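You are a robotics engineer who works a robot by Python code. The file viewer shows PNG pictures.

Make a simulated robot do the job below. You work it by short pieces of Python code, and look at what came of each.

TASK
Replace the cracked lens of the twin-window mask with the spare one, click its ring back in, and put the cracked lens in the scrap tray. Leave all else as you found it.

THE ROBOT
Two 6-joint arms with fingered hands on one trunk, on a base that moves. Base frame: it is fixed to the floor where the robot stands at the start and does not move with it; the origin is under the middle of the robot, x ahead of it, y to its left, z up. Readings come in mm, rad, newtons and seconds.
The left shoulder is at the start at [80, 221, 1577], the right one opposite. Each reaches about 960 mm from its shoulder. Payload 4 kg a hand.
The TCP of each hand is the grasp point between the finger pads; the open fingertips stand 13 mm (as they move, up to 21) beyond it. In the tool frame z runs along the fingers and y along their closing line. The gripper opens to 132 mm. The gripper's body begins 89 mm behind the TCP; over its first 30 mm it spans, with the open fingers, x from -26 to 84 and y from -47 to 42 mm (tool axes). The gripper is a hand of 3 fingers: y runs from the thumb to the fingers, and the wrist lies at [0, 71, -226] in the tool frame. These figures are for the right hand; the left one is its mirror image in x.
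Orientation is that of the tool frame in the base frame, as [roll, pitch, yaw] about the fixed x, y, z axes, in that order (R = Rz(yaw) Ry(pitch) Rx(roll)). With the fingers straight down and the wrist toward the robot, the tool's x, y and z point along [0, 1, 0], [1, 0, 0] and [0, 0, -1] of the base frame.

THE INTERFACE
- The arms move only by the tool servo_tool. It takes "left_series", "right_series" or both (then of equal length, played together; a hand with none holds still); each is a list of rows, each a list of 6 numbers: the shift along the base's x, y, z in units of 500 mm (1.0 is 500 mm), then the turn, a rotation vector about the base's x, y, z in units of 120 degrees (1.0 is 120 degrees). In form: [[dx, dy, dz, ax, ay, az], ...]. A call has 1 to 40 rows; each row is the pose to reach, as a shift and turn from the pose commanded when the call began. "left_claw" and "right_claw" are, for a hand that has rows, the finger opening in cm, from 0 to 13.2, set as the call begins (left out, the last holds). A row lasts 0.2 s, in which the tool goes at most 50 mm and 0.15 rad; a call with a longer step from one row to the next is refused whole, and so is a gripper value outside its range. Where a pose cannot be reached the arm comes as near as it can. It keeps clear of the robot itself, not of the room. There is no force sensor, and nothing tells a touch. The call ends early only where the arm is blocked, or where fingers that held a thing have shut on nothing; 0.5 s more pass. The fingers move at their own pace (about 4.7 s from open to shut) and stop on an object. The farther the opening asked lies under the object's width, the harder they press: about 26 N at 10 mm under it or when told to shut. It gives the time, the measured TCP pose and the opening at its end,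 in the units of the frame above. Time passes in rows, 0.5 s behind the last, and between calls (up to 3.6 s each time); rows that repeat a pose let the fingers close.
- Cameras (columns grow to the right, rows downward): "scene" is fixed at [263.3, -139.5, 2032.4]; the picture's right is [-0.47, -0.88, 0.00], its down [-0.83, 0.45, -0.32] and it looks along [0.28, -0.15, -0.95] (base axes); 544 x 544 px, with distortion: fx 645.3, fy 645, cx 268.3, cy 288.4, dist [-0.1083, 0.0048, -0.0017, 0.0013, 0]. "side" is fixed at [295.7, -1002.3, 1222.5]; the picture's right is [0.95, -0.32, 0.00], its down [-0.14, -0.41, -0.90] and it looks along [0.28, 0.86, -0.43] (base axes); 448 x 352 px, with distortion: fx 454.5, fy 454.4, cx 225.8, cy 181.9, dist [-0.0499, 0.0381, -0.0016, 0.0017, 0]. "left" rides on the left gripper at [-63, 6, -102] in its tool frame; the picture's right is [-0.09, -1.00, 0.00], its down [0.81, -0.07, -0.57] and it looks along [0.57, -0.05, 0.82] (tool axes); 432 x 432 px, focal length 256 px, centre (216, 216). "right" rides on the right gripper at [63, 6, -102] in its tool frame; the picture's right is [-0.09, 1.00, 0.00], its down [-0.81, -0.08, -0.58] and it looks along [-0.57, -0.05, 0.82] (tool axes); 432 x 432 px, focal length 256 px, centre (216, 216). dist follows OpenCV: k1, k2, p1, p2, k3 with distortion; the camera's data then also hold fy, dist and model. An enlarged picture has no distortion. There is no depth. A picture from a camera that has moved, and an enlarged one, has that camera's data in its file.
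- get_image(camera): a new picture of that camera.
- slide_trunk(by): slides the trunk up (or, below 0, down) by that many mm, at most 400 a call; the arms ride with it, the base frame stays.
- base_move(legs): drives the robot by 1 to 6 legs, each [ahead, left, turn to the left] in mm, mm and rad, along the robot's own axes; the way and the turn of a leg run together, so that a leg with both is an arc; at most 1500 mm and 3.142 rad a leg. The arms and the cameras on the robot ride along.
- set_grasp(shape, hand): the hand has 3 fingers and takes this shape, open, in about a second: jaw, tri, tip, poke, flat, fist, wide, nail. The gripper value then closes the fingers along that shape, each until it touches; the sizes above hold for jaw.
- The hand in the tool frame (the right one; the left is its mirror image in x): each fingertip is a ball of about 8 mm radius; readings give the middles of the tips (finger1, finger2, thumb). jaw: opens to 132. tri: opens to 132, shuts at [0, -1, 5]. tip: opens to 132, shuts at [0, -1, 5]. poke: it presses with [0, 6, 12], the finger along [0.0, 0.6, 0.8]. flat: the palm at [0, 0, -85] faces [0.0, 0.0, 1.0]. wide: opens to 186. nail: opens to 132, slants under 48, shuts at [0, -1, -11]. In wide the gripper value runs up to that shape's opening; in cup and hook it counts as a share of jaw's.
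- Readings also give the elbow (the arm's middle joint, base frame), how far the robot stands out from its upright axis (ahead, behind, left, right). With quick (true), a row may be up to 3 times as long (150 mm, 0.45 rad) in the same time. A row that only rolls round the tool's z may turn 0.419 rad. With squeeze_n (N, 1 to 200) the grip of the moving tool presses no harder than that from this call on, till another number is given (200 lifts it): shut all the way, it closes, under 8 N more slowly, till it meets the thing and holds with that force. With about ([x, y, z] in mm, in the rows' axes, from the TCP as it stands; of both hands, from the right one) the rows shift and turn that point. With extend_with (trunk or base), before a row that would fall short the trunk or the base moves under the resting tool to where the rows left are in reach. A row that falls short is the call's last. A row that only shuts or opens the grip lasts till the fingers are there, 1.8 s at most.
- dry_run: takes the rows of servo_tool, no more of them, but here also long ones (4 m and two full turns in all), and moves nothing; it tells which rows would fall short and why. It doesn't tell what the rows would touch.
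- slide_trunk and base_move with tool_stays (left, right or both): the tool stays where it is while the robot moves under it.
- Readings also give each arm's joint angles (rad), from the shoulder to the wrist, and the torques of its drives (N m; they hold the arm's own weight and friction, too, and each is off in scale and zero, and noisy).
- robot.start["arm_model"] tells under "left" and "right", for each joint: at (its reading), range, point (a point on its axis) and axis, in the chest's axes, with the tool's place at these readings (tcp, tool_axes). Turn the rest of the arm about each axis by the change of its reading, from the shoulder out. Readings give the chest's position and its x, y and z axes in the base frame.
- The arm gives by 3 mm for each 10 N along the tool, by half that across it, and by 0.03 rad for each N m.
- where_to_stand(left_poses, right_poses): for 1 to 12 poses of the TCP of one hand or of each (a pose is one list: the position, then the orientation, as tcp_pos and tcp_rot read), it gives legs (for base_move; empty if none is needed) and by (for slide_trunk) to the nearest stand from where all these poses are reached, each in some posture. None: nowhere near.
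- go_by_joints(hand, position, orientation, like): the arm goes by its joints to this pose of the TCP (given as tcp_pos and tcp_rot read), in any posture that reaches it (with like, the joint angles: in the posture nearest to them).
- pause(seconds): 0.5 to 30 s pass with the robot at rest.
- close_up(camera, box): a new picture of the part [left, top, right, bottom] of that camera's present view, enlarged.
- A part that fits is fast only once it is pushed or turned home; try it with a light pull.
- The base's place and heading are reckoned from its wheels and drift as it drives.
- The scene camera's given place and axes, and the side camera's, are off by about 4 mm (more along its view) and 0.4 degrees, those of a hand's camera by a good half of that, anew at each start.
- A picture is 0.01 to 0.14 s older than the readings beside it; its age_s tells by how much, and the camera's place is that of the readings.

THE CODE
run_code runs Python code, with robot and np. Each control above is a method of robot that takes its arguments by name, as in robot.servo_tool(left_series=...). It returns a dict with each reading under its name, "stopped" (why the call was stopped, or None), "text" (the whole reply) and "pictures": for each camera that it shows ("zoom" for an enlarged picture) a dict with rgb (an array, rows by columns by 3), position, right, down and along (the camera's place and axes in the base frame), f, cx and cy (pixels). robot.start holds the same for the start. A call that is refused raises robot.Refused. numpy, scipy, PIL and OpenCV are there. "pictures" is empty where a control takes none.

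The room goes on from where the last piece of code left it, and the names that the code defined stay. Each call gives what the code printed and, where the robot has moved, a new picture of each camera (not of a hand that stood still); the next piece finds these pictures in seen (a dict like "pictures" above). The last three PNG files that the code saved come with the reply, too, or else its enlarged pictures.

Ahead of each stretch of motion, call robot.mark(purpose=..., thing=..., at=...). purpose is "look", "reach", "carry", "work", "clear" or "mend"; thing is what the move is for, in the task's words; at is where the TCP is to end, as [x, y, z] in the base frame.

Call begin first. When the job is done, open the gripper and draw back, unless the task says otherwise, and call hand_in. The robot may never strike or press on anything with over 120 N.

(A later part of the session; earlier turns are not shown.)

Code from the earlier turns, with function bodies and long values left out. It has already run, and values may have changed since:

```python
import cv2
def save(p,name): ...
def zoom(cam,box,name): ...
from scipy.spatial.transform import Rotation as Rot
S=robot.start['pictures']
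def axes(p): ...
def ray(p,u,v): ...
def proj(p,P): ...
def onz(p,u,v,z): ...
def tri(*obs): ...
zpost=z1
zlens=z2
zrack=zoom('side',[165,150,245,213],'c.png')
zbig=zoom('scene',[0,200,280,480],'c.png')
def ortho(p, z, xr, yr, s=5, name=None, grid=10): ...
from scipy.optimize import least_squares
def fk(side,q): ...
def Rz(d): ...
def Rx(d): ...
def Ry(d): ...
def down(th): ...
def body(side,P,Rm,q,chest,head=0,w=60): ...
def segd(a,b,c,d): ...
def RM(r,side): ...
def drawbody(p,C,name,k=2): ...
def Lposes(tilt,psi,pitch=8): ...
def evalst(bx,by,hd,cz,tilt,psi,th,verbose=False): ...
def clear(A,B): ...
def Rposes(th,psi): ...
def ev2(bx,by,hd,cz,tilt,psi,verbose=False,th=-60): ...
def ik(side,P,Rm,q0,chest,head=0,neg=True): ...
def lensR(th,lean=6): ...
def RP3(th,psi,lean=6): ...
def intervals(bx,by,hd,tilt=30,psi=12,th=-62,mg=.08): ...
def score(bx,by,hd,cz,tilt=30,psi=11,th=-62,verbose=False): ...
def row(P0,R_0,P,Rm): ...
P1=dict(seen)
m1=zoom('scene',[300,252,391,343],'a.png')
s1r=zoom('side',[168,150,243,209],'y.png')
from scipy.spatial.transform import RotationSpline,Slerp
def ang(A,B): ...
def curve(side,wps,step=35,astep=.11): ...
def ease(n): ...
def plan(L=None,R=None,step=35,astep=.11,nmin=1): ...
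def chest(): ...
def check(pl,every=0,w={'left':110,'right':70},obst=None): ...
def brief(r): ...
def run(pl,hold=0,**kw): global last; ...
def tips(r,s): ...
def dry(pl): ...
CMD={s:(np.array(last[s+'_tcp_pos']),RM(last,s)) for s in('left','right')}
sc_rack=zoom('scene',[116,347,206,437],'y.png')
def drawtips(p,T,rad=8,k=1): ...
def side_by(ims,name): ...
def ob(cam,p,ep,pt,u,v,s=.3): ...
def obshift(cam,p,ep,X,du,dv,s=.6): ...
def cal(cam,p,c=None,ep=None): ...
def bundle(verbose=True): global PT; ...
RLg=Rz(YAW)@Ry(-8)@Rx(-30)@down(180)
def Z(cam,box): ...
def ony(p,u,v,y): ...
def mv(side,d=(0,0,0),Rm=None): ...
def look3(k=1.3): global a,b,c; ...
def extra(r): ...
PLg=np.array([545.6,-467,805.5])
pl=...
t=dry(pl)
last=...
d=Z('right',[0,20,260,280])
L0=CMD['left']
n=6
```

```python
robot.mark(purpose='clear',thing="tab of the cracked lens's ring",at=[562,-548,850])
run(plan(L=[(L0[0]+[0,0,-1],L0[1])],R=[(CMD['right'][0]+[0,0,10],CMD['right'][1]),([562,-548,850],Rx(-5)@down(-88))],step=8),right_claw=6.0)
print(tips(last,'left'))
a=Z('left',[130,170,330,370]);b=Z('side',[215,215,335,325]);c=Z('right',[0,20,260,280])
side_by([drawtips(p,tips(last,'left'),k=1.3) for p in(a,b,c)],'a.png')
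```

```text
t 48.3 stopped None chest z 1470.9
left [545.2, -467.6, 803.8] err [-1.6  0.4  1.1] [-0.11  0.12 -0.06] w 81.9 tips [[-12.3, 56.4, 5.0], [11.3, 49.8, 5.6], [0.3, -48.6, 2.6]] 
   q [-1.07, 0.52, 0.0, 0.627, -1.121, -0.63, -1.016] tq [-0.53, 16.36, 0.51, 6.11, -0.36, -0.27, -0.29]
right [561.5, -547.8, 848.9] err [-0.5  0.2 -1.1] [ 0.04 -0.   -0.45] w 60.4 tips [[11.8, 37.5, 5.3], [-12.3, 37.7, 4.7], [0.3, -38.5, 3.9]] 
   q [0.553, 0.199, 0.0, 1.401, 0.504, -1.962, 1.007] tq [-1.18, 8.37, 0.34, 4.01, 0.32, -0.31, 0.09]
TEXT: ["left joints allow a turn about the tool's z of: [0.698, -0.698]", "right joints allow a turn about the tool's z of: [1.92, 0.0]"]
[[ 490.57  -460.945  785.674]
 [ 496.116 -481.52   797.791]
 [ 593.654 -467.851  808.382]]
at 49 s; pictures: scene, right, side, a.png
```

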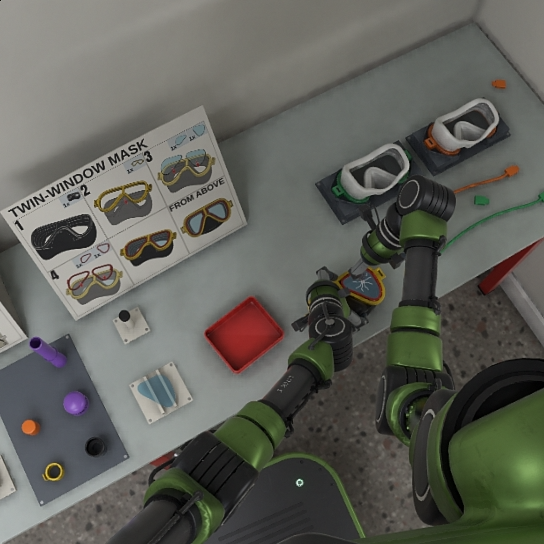

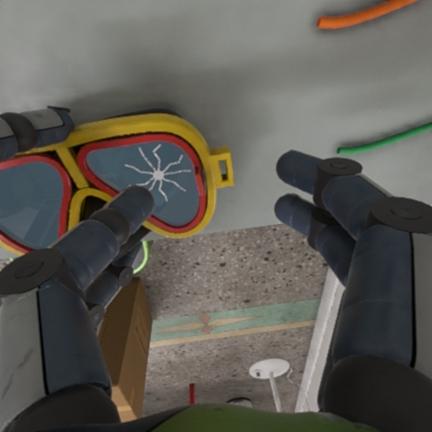

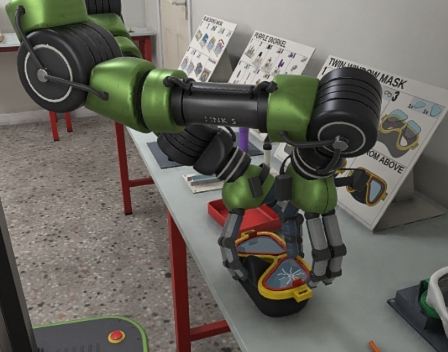

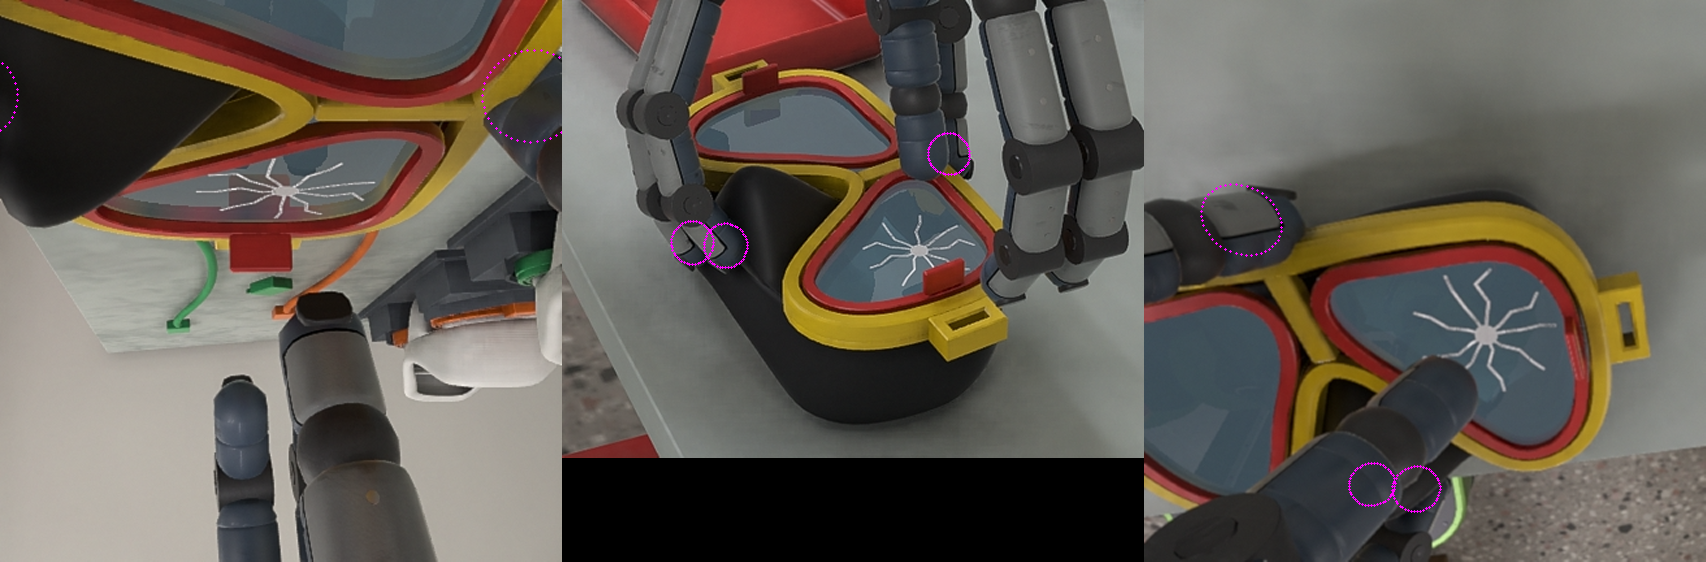

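```python
M0=(np.array([550.4,-470.5,806.]),Rz(1.66))
ML={'lugRn':[-11.85,-91.9,0],'lugRf':[11.85,-91.9,0],'lugLn':[-11.85,91.9,0],'lugLf':[11.85,91.9,0],'crack':[5.07,-46.07,-.5]}
def fitpose(obs,init,model=None):
    model=model or ML
    def f(x):
        Rm=cv2.Rodrigues(x[3:]/100)[0]@init[1];r=[]
        for p,n,u,v in obs:
            X=init[0]+x[:3]+Rm@np.array(model[n]);r+=list((proj(p,X)[0]-[u,v])*np.linalg.norm(X-p['position'])/p['f'])
        return np.array(r)
    s=least_squares(f,np.zeros(6));Rm=cv2.Rodrigues(s.x[3:]/100)[0]@init[1]
    print('pose',(init[0]+s.x[:3]).round(1),Rot.from_matrix(Rm).as_euler('xyz',degrees=True).round(2),'res',s.fun.round(1))
    return init[0]+s.x[:3],Rm
def pk(p,n,u,v,off=0,k=1.3): return (p,n,(u-off+.5)/k-.5,(v+.5)/k-.5)
M=fitpose([pk(b,'lugRn',945,330,562),pk(b,'lugRf',1007,316,562),pk(b,'lugLn',712,72,562),pk(b,'lugLf',766,60,562),pk(b,'crack',919,250,562),pk(c,'lugRn',1649,356,1144),pk(c,'crack',1485,335,1144),pk(a,'crack',285,191)],M0)
print('tips in mask frame',(tips(last,'left')-M[0])@M[1])
# outline of the spare lens and of the ring
SR=cal('scene',sc_rack);SL=cal('left',zlens,ep=np.array([1.714,-1.834,-3.065,0,0,0]))
print('rail top',tri((SR,243,143),(SL,66,204)),tri((SR,256,136),(SL,64,183),(cal('side',zrack),333,149)),tri((SR,368,353),(cal('side',s1r),138,188)))
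def contour(mask,xr,yr,s,inner=False):
    cs,_=cv2.findContours(mask.astype(np.uint8),cv2.RETR_LIST,cv2.CHAIN_APPROX_NONE);cs=sorted(cs,key=cv2.contourArea)[::-1]
    c=cs[1 if inner else 0][:,0].astype(float)
    from scipy.ndimage import gaussian_filter1d
    c=gaussian_filter1d(c,6,axis=0,mode='wrap')
    return np.c_[xr[1]-c[:,1]/s,yr[1]-c[:,0]/s]
def centroid(c):
    m=cv2.moments(c.astype(np.float32));return np.array([m['m10'],m['m01']])/m['m00']
xr,yr=(510,605),(-100,-5)
for p in(SR,SL):
    im=ortho(p,767.5,xr,yr,8).astype(float);mk=cv2.GaussianBlur((im[...,2]-im[...,0]),(0,0),1.5)>-2
    mk=cv2.morphologyEx(mk.astype(np.uint8),cv2.MORPH_OPEN,cv2.getStructuringElement(cv2.MORPH_ELLIPSE,(61,61)))
    cl=contour(mk,xr,yr,8);print(cl.min(0),cl.max(0),centroid(cl))
    if p is SR: LENS_R=cl
    else: LENS_L=cl
MS=cal('scene',m1);xr,yr=(495,600),(-555,-465)
im=ortho(MS,808.7,xr,yr,8,'a.png').astype(float);mk=(im[...,0]>1.7*im[...,1])&(im[...,0]>70)
RO=contour(mk,xr,yr,8);RI=contour(mk,xr,yr,8,True);print(RO.min(0),RO.max(0),centroid(RO),RI.min(0),RI.max(0),centroid(RI))
ortho(SR,767.5,(510,605),(-100,-5),8,'b.png');
```

```text
pose [ 548.5 -471.9  807.7] [-0.52  2.2   5.09] res [ 1.1  1.5  0.2  0.7  0.7 -0.2 -0.7  0.6  0.5 -0.6 -0.7  1.3 -1.7 -0.1
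 -0.6  1.1]
tips in mask frame [[-55.828  16.258 -24.039]
 [-52.597  -4.838 -11.98 ]
 [ 45.288  -0.003   2.432]]
rail top (array([599.5, -65.6, 769.4]), [0.0, 0.0]) (array([601.2, -70.2, 764.4]), [0.3, 0.1, 0.3]) (array([517.6, -72.2, 764.9]), [0.7, 0.7])
[520.731 -81.875] [591.749 -16.754] [561.431 -53.338]
[520.84  -81.625] [591.355 -16.755] [561.193 -53.265]
[ 509.129 -545.306] [ 584.806 -474.036] [ 552.047 -513.244] [ 513.509 -538.875] [ 579.759 -478.513] [ 551.834 -512.898]
at 49 s; pictures: a.png, b.png
```

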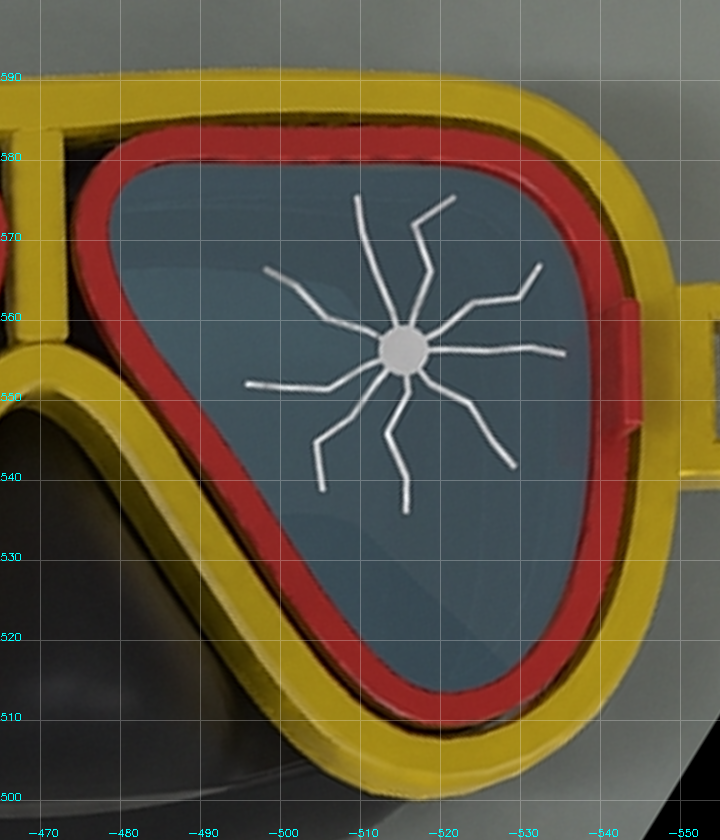

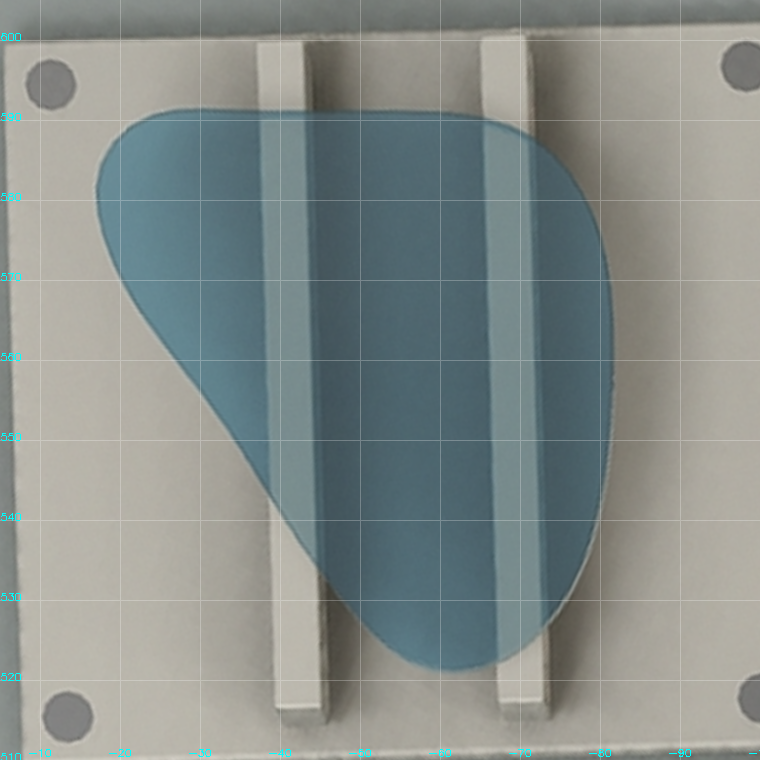

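```python
robot.mark(purpose='mend',thing='twin-window mask',at=[544,-468,800])
run({'left':[mv('left',[0,0,0]),mv('left',[-1,0,-.5]),mv('left',[-2,0,-1.7])]},left_claw=9.8)
run({'left':[mv('left')]},hold=1,left_claw=0)
a=Z('left',[130,170,330,370]);b=Z('side',[215,215,335,325]);c=Z('right',[0,20,260,280])
side_by([drawtips(p,tips(last,'left'),k=1.3) for p in(a,b,c)],'a.png')
b2=Z('side',[255,255,330,314]);c2=Z('right',[130,120,240,230]);b3=Z('side',[222,218,297,277])
def up(p,k): return cv2.resize(np.asarray(p['rgb']).astype(np.uint8),None,fx=k,fy=k,interpolation=cv2.INTER_CUBIC)
side_by([up(p,1.3) for p in(b2,b3,c2)],'b.png')
```

```text
t 50.5 stopped None chest z 1471.0
left [543.1, -468.5, 801.7] err [-1.7 -0.5  0.7] [-0.11  0.12 -0.12] w 98.9 tips [[-11.9, 56.8, 5.1], [12.1, 56.9, 4.5], [0.5, -58.2, 3.6]] 
   q [-1.073, 0.517, 0.0, 0.627, -1.126, -0.632, -1.009] tq [-0.65, 17.73, 0.4, 6.33, -0.54, 0.08, -0.06]
right [562.0, -547.6, 848.9] err [ 0.   0.4 -1.1] [ 0.04 -0.   -0.45] w 60.4 tips [[11.8, 37.5, 5.3], [-12.3, 37.7, 4.7], [0.3, -38.5, 3.9]] 
   q [0.553, 0.199, 0.0, 1.4, 0.504, -1.96, 1.007] tq [-1.16, 8.67, 0.04, 4.03, 0.38, -0.27, 0.12]
TEXT: ["left joints allow a turn about the tool's z of: [0.698, -0.698]"]
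t 56.0 stopped None chest z 1471.0
left [542.9, -468.3, 801.3] err [-1.9 -0.3  0.3] [ 0.06  0.11 -0.18] w 86.3 tips [[-12.2, 54.6, 5.2], [12.4, 45.8, 4.8], [-0.1, -51.8, 2.9]] 
   q [-1.073, 0.517, 0.0, 0.625, -1.126, -0.632, -1.007] tq [-0.55, 18.71, 0.49, 6.77, -0.45, 0.12, -0.06]
right [562.0, -547.6, 848.9] err [ 0.   0.4 -1.1] [ 0.04 -0.   -0.45] w 60.4 tips [[11.8, 37.5, 5.3], [-12.3, 37.7, 4.7], [0.3, -38.5, 3.9]] 
   q [0.553, 0.199, 0.0, 1.4, 0.504, -1.96, 1.007] tq [-1.31, 8.4, -0.14, 4.24, 0.42, -0.23, 0.12]
TEXT: ["left joints allow a turn about the tool's z of: [0.698, -0.698]"]
at 57 s; pictures: scene, left, side, a.png, b.png
```

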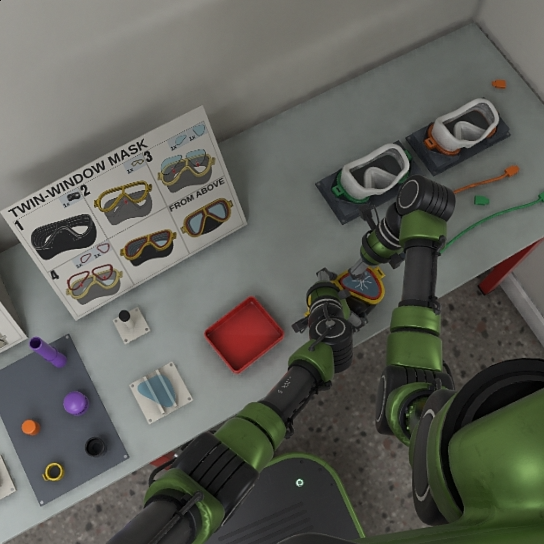

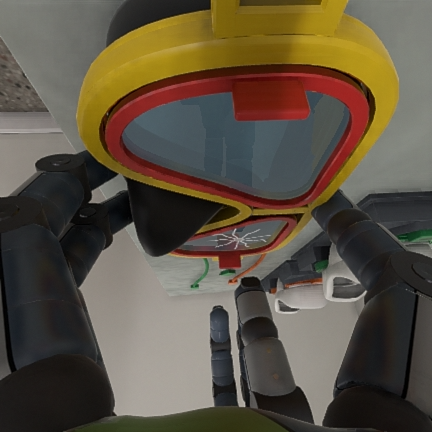

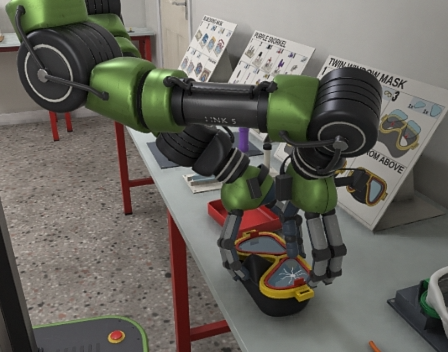

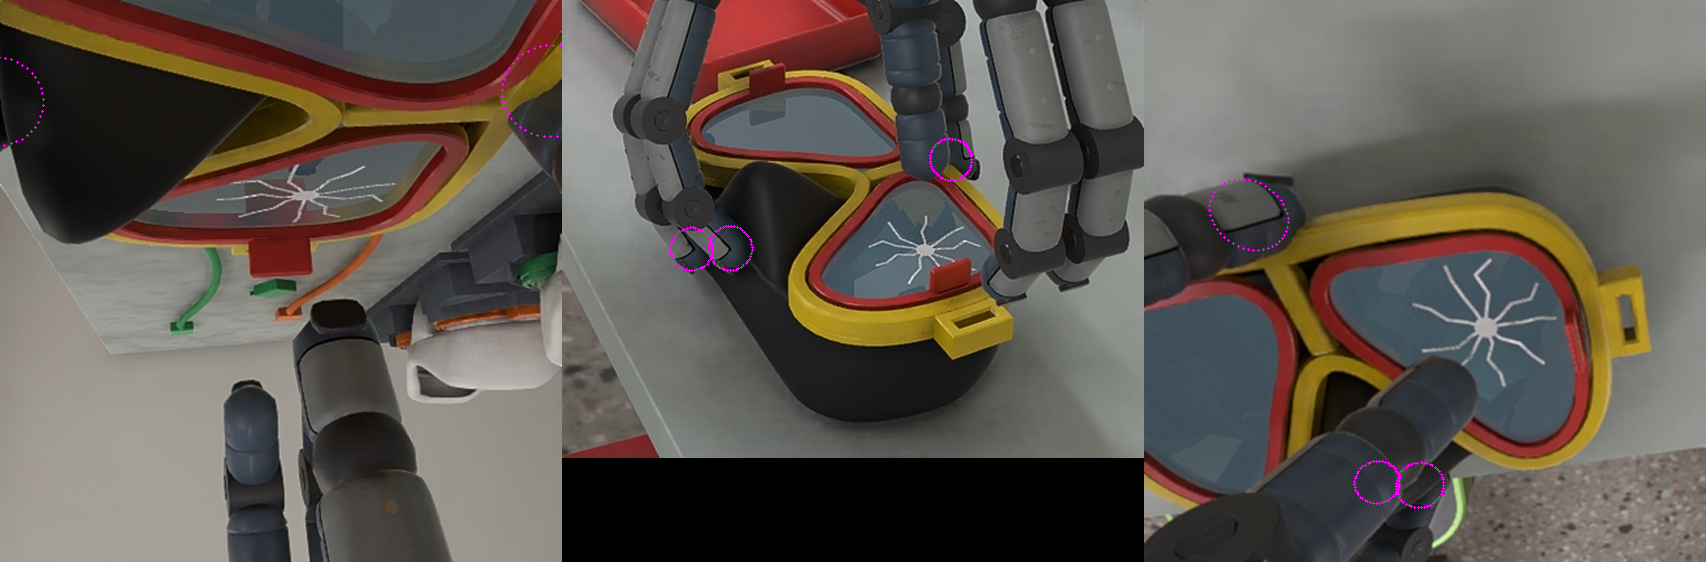

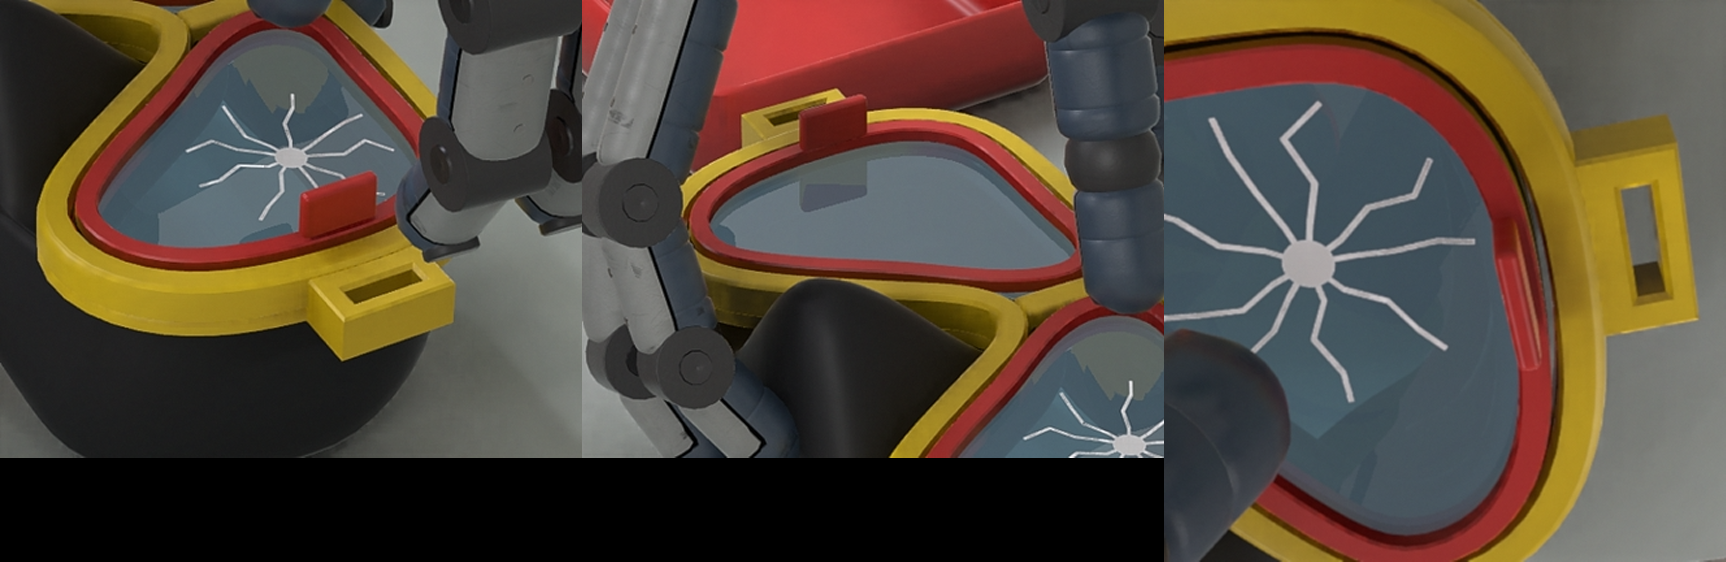

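```python
for n,d in {'cF':(19.3,5.8),'cN':(-20.3,-.3),'cR':(-.5,-20.2),'cNR':(-14.7,-13.8),'cF2':(19.1,-6.4)}.items(): ML[n]=list(np.array(ML['crack'])+Rz(-1.66)@np.r_[d,0])
M=fitpose([pk(b2,'lugRn',343,319),pk(b2,'lugRf',454,284),pk(b2,'crack',291,157),pk(b2,'cF',362,115),pk(b2,'cN',200,186),pk(b2,'cNR',260,219),pk(b3,'lugLn',742,115,582),pk(b3,'lugLf',835,89,582),
 pk(c2,'lugRf',1675,144,1164),pk(c2,'lugRn',1698,318,1164),pk(c2,'crack',1308,263,1164),pk(c2,'cF',1212,119,1164),pk(c2,'cF2',1320,103,1164),pk(c2,'cR',1474,241,1164),pk(c2,'cNR',1446,349,1164),pk(c2,'cN',1351,401,1164),pk(a,'crack',304,195)],M0)
print('tips in mask frame',(tips(last,'left')-M[0])@M[1])
```

```text
pose [ 550.2 -473.1  807. ] [-0.14 -1.89  5.24] res [ 0.5  1.1  0.4  0.6  0.4  0.3  0.5  0.2  0.2  0.1  0.3  0.3 -0.2  0.1
  0.2  0.3  0.1  0.   0.   0.4 -0.6  0.3 -0.7 -0.1 -0.5 -0.  -0.3  0.3
 -0.5  0.5 -0.5  0.7 -0.1  1.1]
tips in mask frame [[-59.592  16.942 -21.738]
 [-53.584  -4.628  -8.269]
 [ 44.53    0.621  -2.631]]
at 57 s; pictures: none, as the robot has not moved
```

```python
Mgrip=M;Lhome=CMD['left'];st_home=last
robot.mark(purpose='carry',thing='twin-window mask',at=[700,-22,830])
pl=plan(L=[(mv('left',[0,0,4])),(mv('left',[0,0,25]))],R=[([600,-612,852],Rx(-5)@down(-86))],step=16)
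t=dry(pl);print(t)
if 'fall short' not in t: run(pl)
a=Z('left',[130,170,330,370]);b=Z('side',[215,200,335,310]);c=Z('right',[0,110,200,310])
side_by([up(p,1.3) for p in(a,b,c)],'a.png')
```

```text
every row is in reach
left fingertips at the last pose, as now bent (base frame): [[491.0, -462.0, 809.0], [498.0, -482.0, 822.0], [595.0, -469.0, 830.0]]
right fingertips at the last pose, as now bent (base frame): [[614.0, -649.0, 850.0], [590.0, -651.0, 850.0], [597.0, -573.0, 844.0]]
t 58.9 stopped None chest z 1470.4
left [543.0, -468.5, 825.9] err [-1.8 -0.5 -0.1] [-0.11  0.07 -0.26] w 86.2 tips [[-12.1, 54.4, 5.8], [12.4, 45.8, 4.8], [-0.1, -51.8, 2.9]] 
   q [-1.075, 0.456, 0.0, 0.81, -0.99, -0.693, -1.18] tq [-0.95, 18.09, 0.37, 8.07, -0.38, 0.24, -0.05]
right [599.0, -611.3, 851.0] err [-1.   0.7 -1. ] [-0.13 -0.3  -0.49] w 60.4 tips [[11.8, 37.5, 5.3], [-12.3, 37.7, 4.7], [0.3, -38.5, 3.9]] 
   q [0.604, 0.41, 0.0, 1.105, 0.457, -1.923, 0.885] tq [-1.09, 11.14, 0.03, 4.1, 0.33, -0.17, 0.1]
TEXT: ["left joints allow a turn about the tool's z of: [0.873, -1.396]", "right joints allow a turn about the tool's z of: [2.094, -0.175]"]
at 59 s; pictures: scene, right, left, side, a.png
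```

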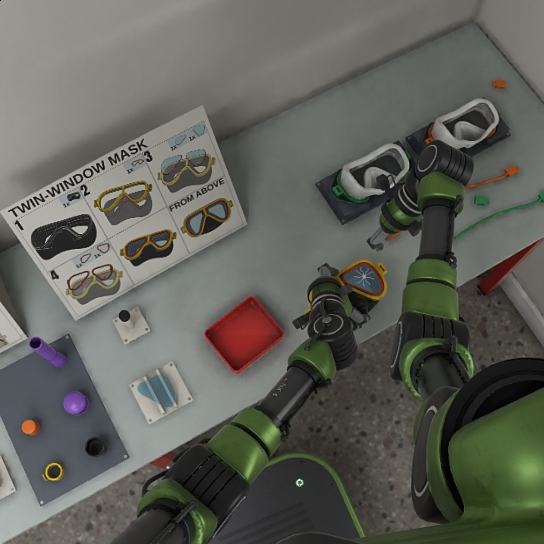

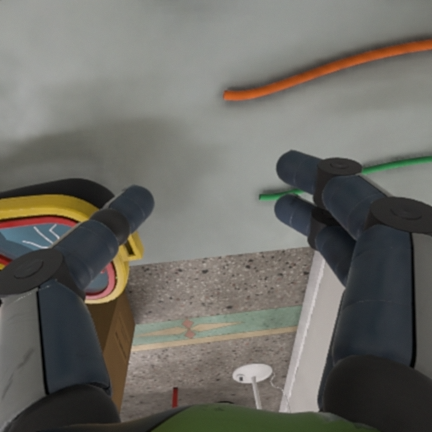

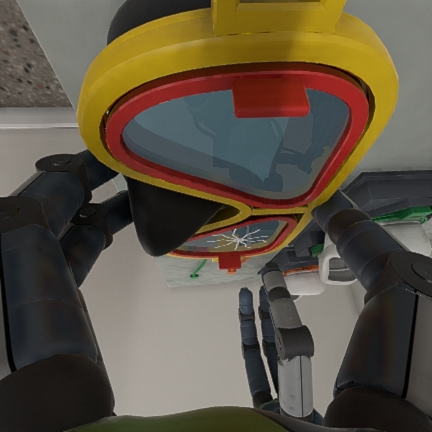

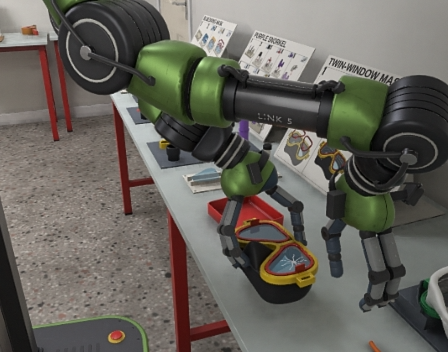

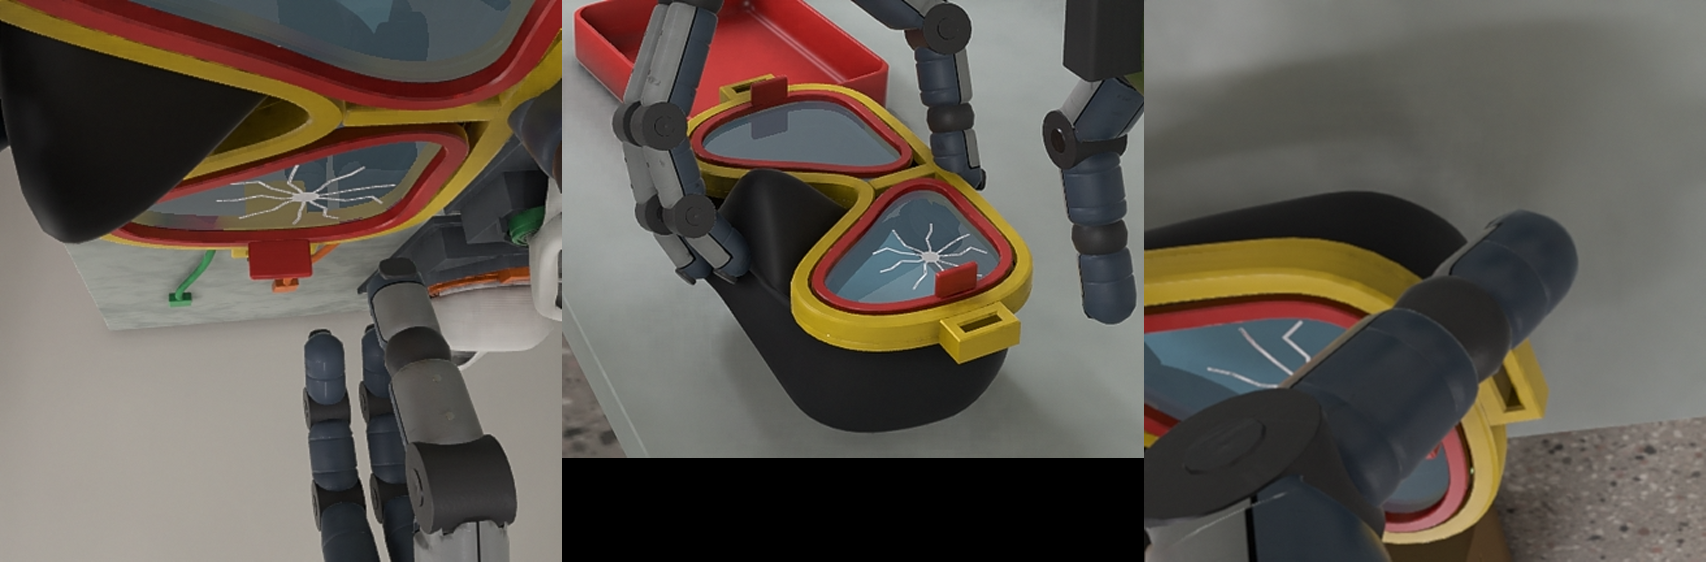

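```python
tb=tri((cal('scene',zbig),77,275),(cal('side',S['side']),245,98),(cal('left',P1['left']),144,389));print(tb,onz(cal('side',zpost),112,120,753))
TUBE=[('tube',np.array([713,101,757.]),np.array([713,101,893.]),14),('ball',np.array([614,103,775.]),np.array([614,103,776.]),21)]
def pose(r,s): return np.array(r[s+'_tcp_pos']),RM(r,s)
def rel(A,B): return A[1].T@(B[0]-A[0]),A[1].T@B[1]
def comp(A,B): return A[0]+A[1]@B[0],A[1]@B[1]
HinM=rel(Mgrip,pose(st_home,'left'))
COM=np.array([.4,-42.5,0]);POST=np.array([714.2,-61,827.8]);PSI=16.
def maskat(z,psi=None): 
    Rm=Rz(PSI if psi is None else psi);return np.r_[POST[:2],z]-Rm@COM,Rm
for z in(898,860,831,814):
    H=comp(maskat(z),HinM);q,e,m=ik('left',*H,[0,0,0,1.5,0,-.6,-2.7],*chest());BL=body('left',*H,q,*chest(),90)
    print(z,H[0],q,clear(BL,TUBE),clear(BL,body('right',[566,-52,770],lensR(-60),None,0,0,68)),clear(BL,body('right',POST+[0,0,6],lensR(-60+14),None,0,0,68)))
Hup=comp(maskat(899),HinM)
pl=plan(L=[([555,-425,880],CMD['left'][1]),([640,-200,900],Slerp([0,1],Rot.from_matrix([CMD['left'][1],Hup[1]]))(.7).as_matrix()),Hup],step=42)
check(pl,obst=TUBE)
```

```text
(array([714.9, 101. , 903.4]), [0.7, 1.1, 0.9]) [714.632  99.8   753.   ]
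898 [693.828 -16.978 892.504] [-0.027 -0.098  0.     1.737  0.2   -0.721 -2.727] (45.8, 'cam', 'tube') (-4.4, 'f1', 'cam') (11.6, 'th', 'cam')
860 [693.828 -16.978 854.504] [-0.026 -0.088  0.     1.616  0.23  -0.613 -2.766] (21.8, 'cam', 'tube') (-6.8, 'f1', 'cam') (15.4, 'f1', 'thb')
831 [693.828 -16.978 825.504] [-0.026 -0.073  0.     1.514  0.263 -0.529 -2.805] (17.0, 'cam', 'tube') (-0.5, 'f1b', 'cam') (19.2, 'f1', 'th')
814 [693.828 -16.978 808.504] [-0.026 -0.061  0.     1.45   0.288 -0.479 -2.834] (15.1, 'palm', 'tube') (6.4, 'f1b', 'cam') (21.6, 'f1', 'th')
left rows 18 joint margin (0.28, 17, 0.03) max dq 0.14 end q [-0.03 -0.1   0.    1.74  0.2  -0.72 -2.73]
 obstacles (46.6, 'cam', 'tube')
arm gap ((72.6, 'wrist', 'elb'), 0)
every row is in reach
left fingertips at the last pose, as now bent (base frame): [[639.0, -21.0, 877.0], [650.0, -39.0, 891.0], [743.0, -8.0, 896.0]]
at 61 s; pictures: scene, side
```

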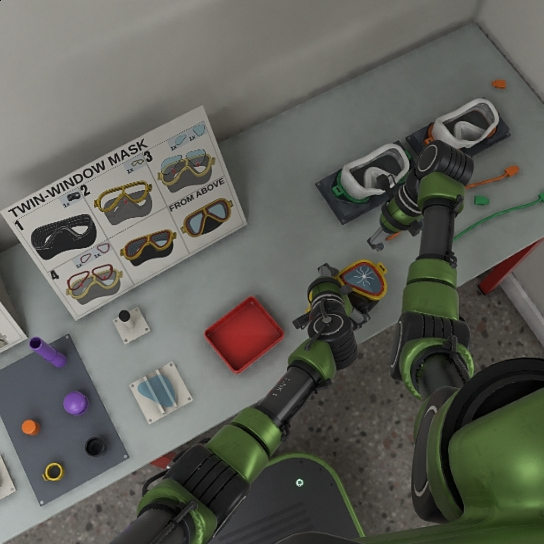

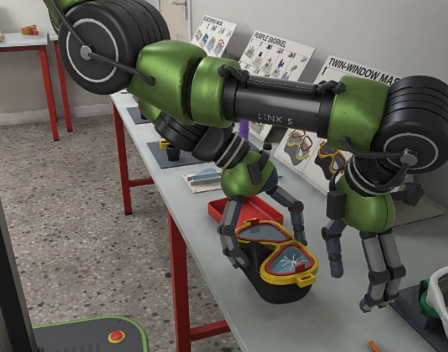

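```python
def pressR(Mk,lift=0):
    Rm=Mk[1]@down(-90);return Mk[0]+Mk[1]@np.array([0,-87,8.3+lift])-Rm@np.array([0,-60.7,4]),Rm
def tabR(Mk,lift=0):
    Rm=Mk[1]@Rx(-3.5)@down(-90);return Mk[0]+Mk[1]@np.array([.3,-70,11.3+lift])-Rm@np.array([0,.6,4.5]),Rm
ch,h=chest()
for cz in(1470,1450,1435):
    c_=np.r_[ch[:2],cz];print(cz)
    for n,H in [('press+25',pressR(maskat(831),25)),('press-10',pressR(maskat(821))),('tab',tabR(maskat(831))),('tab+25',tabR(maskat(831),25)),('lens',(POST+[0,0,6],lensR(-46))),('lens+35',(POST+[0,0,41],lensR(-46))),('rest',([665,-400,764],Rx(-3.5)@down(-85))),('tray',([585,-258,768],lensR(-60))),('tray+50',([600,-258,820],lensR(-60)))]:
        q,e,m=ik('right',*H,[0,.4,0,1,.6,-1.7,1],c_,h);print('  ',n,np.round(H[0]),q.round(2),round(e,1))
HR=pressR(maskat(831),38);HR=(HR[0]+[0,-50,0],Ry(-6)@HR[1])
pl=plan(L=[([555,-425,880],CMD['left'][1]),([640,-200,900],Slerp([0,1],Rot.from_matrix([CMD['left'][1],Hup[1]]))(.7).as_matrix()),(Hup[0]+[1,0,0],Hup[1])],
        R=[([630,-560,862],Ry(-4)@Rx(-4)@down(-84)),HR],step=42)
check(pl,obst=TUBE)
```

```text
1470
   press+25 [ 743. -162.  868.] [-0.26  0.58  0.    0.85  0.7  -1.54  1.4 ] 0.0
   press-10 [ 743. -162.  833.] [-0.26  0.64  0.    0.63  0.7  -1.42  1.3 ] 0.0
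   tab [721. -87. 847.] [-0.42  0.59  0.    0.77  0.65 -1.38  1.49] 0.0
   tab+25 [721. -87. 872.] [-0.42  0.57  0.    0.9   0.64 -1.46  1.55] 0.0
   lens [714. -61. 834.] [-0.44  0.72  0.    0.49  0.67 -1.48  0.95] 0.0
   lens+35 [714. -61. 869.] [-0.44  0.63  0.    0.76  0.67 -1.62  1.07] 0.0
   rest [ 665 -400  764] [ 0.18  0.39  0.    0.85  0.59 -1.51  1.1 ] 0.0
   tray [ 585 -258  768] [-0.08  0.1   0.    1.26  0.64 -1.67  0.96] 0.0
   tray+50 [ 600 -258  820] [-0.08  0.1   0.    1.41  0.65 -1.79  1.05] 0.0
1450
   press+25 [ 743. -162.  868.] [-0.26  0.57  0.    0.94  0.7  -1.59  1.44] 0.0
   press-10 [ 743. -162.  833.] [-0.26  0.6   0.    0.77  0.7  -1.49  1.36] 0.0
   tab [721. -87. 847.] [-0.42  0.57  0.    0.88  0.64 -1.44  1.54] 0.0
   tab+25 [721. -87. 872.] [-0.42  0.55  0.    0.98  0.64 -1.51  1.59] 0.0
   lens [714. -61. 834.] [-0.44  0.66  0.    0.67  0.67 -1.57  1.03] 0.0
   lens+35 [714. -61. 869.] [-0.44  0.61  0.    0.86  0.67 -1.68  1.11] 0.0
   rest [ 665 -400  764] [ 0.18  0.36  0.    0.96  0.59 -1.58  1.14] 0.0
   tray [ 585 -258  768] [-0.08  0.08  0.    1.34  0.64 -1.72  0.99] 0.0
   tray+50 [ 600 -258  820] [-0.08  0.1   0.    1.47  0.66 -1.84  1.09] 0.0
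1435
   press+25 [ 743. -162.  868.] [-0.26  0.56  0.    0.99  0.7  -1.63  1.47] 0.0
   press-10 [ 743. -162.  833.] [-0.26  0.58  0.    0.85  0.7  -1.54  1.4 ] 0.0
   tab [721. -87. 847.] [-0.42  0.56  0.    0.94  0.64 -1.49  1.57] 0.0
   tab+25 [721. -87. 872.] [-0.42  0.54  0.    1.04  0.64 -1.55  1.62] 0.0
   lens [714. -61. 834.] [-0.44  0.63  0.    0.76  0.67 -1.62  1.07] 0.0
   lens+35 [714. -61. 869.] [-0.44  0.6   0.    0.92  0.68 -1.73  1.15] 0.0
   rest [ 665 -400  764] [ 0.18  0.34  0.    1.03  0.59 -1.63  1.17] 0.0
   tray [ 585 -258  768] [-0.08  0.07  0.    1.4   0.65 -1.75  1.02] 0.0
   tray+50 [ 600 -258  820] [-0.08  0.09  0.    1.52  0.67 -1.87  1.12] 0.0
left rows 18 joint margin (0.27, 17, 0.03) max dq 0.14 end q [-0.03 -0.1   0.    1.74  0.2  -0.72 -2.73]
 obstacles (46.0, 'cam', 'tube')
right rows 18 joint margin (0.09, 0, 0.03) max dq 0.07 end q [-0.17  0.46  0.    1.09  0.68 -1.6   1.34]
 obstacles (244.4, 'thb', 'tube')
arm gap ((62.8, 'wrist', 'elb'), 3)
every row is in reach
left fingertips at the last pose, as now bent (base frame): [[640.0, -21.0, 877.0], [651.0, -39.0, 891.0], [744.0, -8.0, 896.0]]
right fingertips at the last pose, as now bent (base frame): [[765.0, -245.0, 878.0], [742.0, -252.0, 876.0], [733.0, -174.0, 876.0]]
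at 64 s; pictures: scene, side
```

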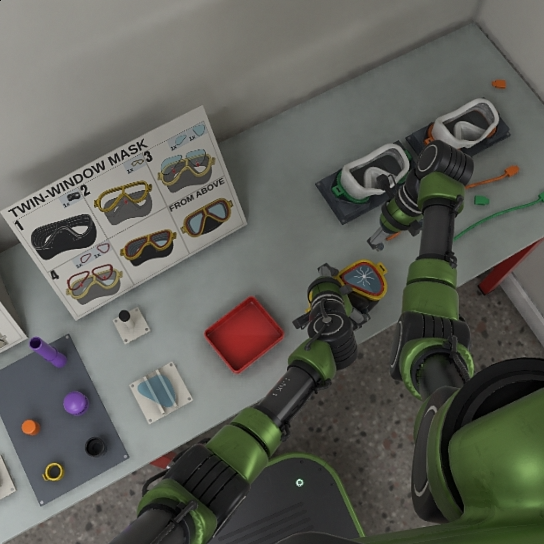

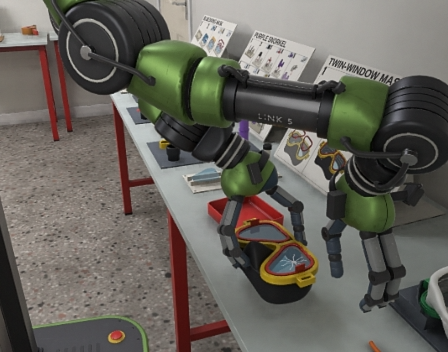

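```python
MinH=rel(pose(st_home,'left'),Mgrip)
def maskbody(Mk):
    T=lambda *a:Mk[0]+Mk[1]@np.array(a,float)
    return [('mask',T(-3,-38,-15),T(-3,38,-15),50),('lug',T(-6,-86,-4),T(6,-86,-4),9)]
pl=plan(L=[([555,-425,880],CMD['left'][1]),([640,-200,900],Slerp([0,1],Rot.from_matrix([CMD['left'][1],Hup[1]]))(.7).as_matrix()),(Hup[0]+[1,0,0],Hup[1])],
        R=[([635,-590,860],Ry(-4)@Rx(-4)@down(-84)),HR],step=40)
print([clear(maskbody(comp(l,MinH)),body('right',*r_,None,0,0,104))[0] for l,r_ in zip(pl['left'],pl['right'])])
t=dry(pl);print(t)
robot.mark(purpose='carry',thing='twin-window mask',at=Hup[0].round(1).tolist())
if 'fall short' not in t: run(pl,right_claw=10.4)
a=Z('left',[130,170,330,370]);b=Z('side',[205,85,325,190]);c=Z('scene',[55,250,165,360])
side_by([up(p,1.3) for p in(a,b,c)],'a.png')
```

```text
[4.2, 7.8, 15.6, 24.7, 32.9, 41.0, 45.7, 51.8, 59.5, 66.9, 72.0, 72.9, 70.9, 66.1, 58.7, 49.2, 40.5, 34.0, 30.5]
every row is in reach
left fingertips at the last pose, as now bent (base frame): [[640.0, -21.0, 877.0], [651.0, -39.0, 891.0], [744.0, -8.0, 896.0]]
right fingertips at the last pose, as now bent (base frame): [[765.0, -245.0, 878.0], [742.0, -252.0, 876.0], [733.0, -174.0, 876.0]]
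t 70.7 stopped None chest z 1470.0
left [692.4, -18.3, 893.4] err [-2.4 -1.3 -0.1] [-0.04 -0.05 -0.3 ] w 86.2 tips [[-12.1, 54.4, 5.8], [12.4, 45.8, 4.8], [-0.1, -51.8, 2.9]] 
   q [-0.033, -0.105, 0.0, 1.752, 0.199, -0.726, -2.724] tq [-1.28, 8.68, -0.04, 8.53, 0.17, 0.88, 0.02]
right [742.6, -211.3, 881.1] err [-0.2  0.9 -0.2] [-0.23 -0.15 -0.58] w 103.1 tips [[11.9, 59.8, 5.6], [-11.1, 60.4, 5.6], [-0.4, -60.9, 4.1]] 
   q [-0.173, 0.443, 0.0, 1.124, 0.67, -1.604, 1.354] tq [-0.32, 11.74, 0.28, 4.18, 0.52, -0.06, 0.05]
TEXT: ["left joints allow a turn about the tool's z of: [0.175, -2.094]", "right joints allow a turn about the tool's z of: [1.396, -4.538]"]
at 71 s; pictures: scene, right, left, side, a.png
```

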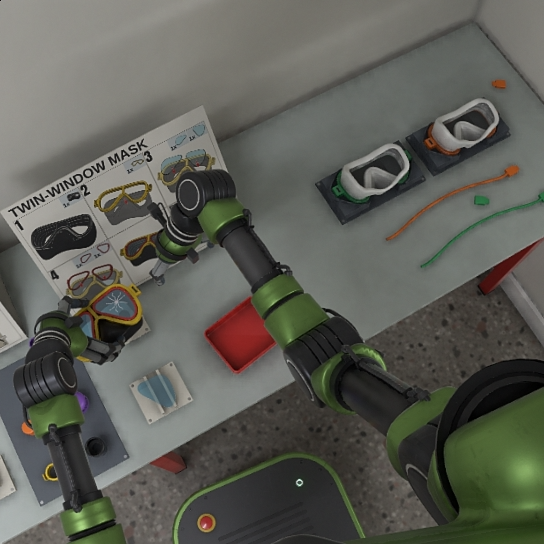

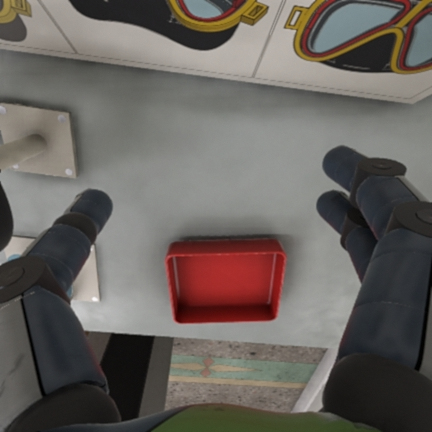

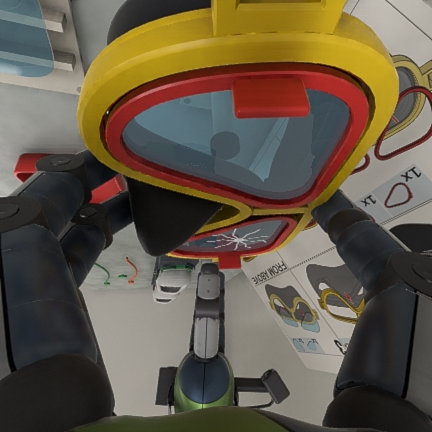

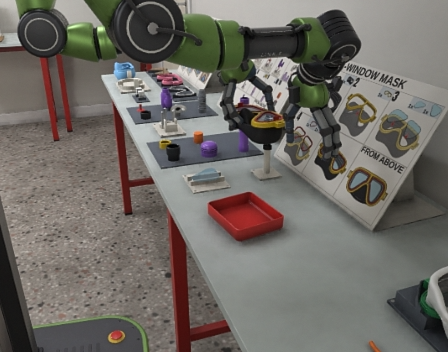

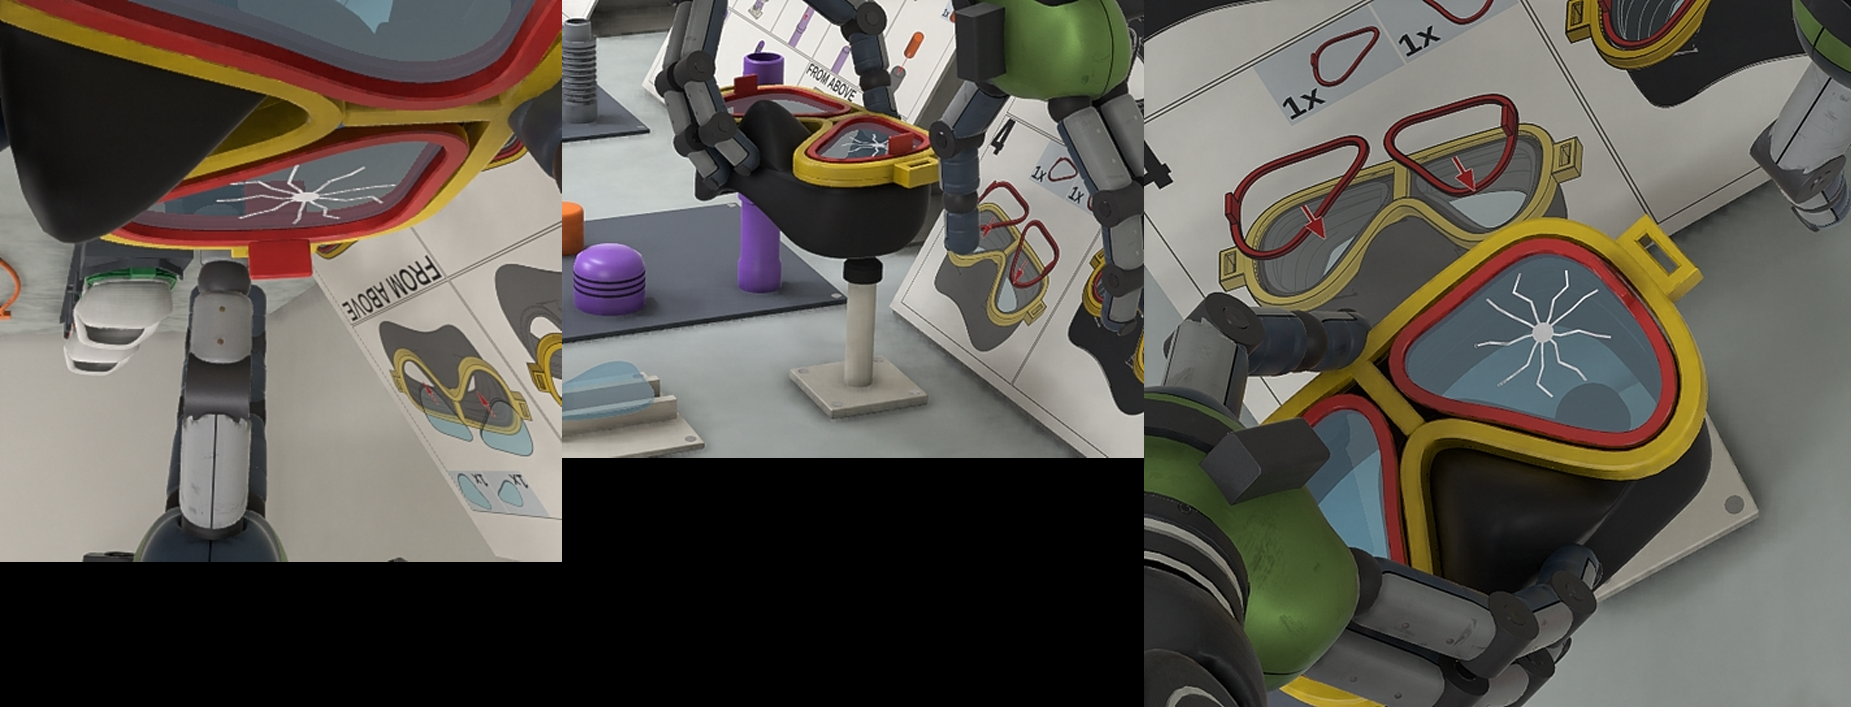

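```python
RIl=(np.c_[RI,np.full(len(RI),808.7)]-M0[0])@M0[1];ROl=(np.c_[RO,np.full(len(RO),808.7)]-M0[0])@M0[1]
def overlay(p,Mk,k=1.5,extra=None):
    im=up(p,k)
    for X,col in [(np.array(list(ML.values())),(255,0,255)),(RIl[::40],(0,255,0)),(RIl[::40]*[1,-1,1],(0,255,0))]:
        for u,v in (proj(p,Mk[0]+X@Mk[1].T)+.5)*k-.5:
            if abs(u)<5000 and abs(v)<5000: cv2.circle(im,(int(round(u)),int(round(v))),1,col,-1)
    if extra is not None:
        for u,v in (proj(p,extra)+.5)*k-.5: cv2.circle(im,(int(round(u)),int(round(v))),1,(0,255,255),-1)
    return im
Mk=comp(pose(last,'left'),MinH)
b=Z('side',[222,92,297,151]);c=Z('scene',[65,262,156,353]);d=Z('right',[0,90,100,190])
side_by([overlay(b,Mk,2),overlay(c,Mk,1.5)],'a.png')
side_by([overlay(d,Mk,1.5,np.array([PT[k] for k in('pFR','pNR','pFL','pNL')]))],'b.png')
print(Mk[0],Mk[0]+Mk[1]@COM)
trayR=Z('right',[150,215,300,365]);print([onz(cal('right',seen['right']),*uv,778).round() for uv in[(167,256),(286,253),(277,321),(175,323)]])
```

```text
[700.65  -21.617 898.907] [712.539 -62.423 898.949]
[array([ 624., -186.,  778.]), array([ 647., -307.,  778.]), array([ 544., -329.,  778.]), array([ 522., -204.,  778.])]
at 74 s; pictures: a.png, b.png
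```

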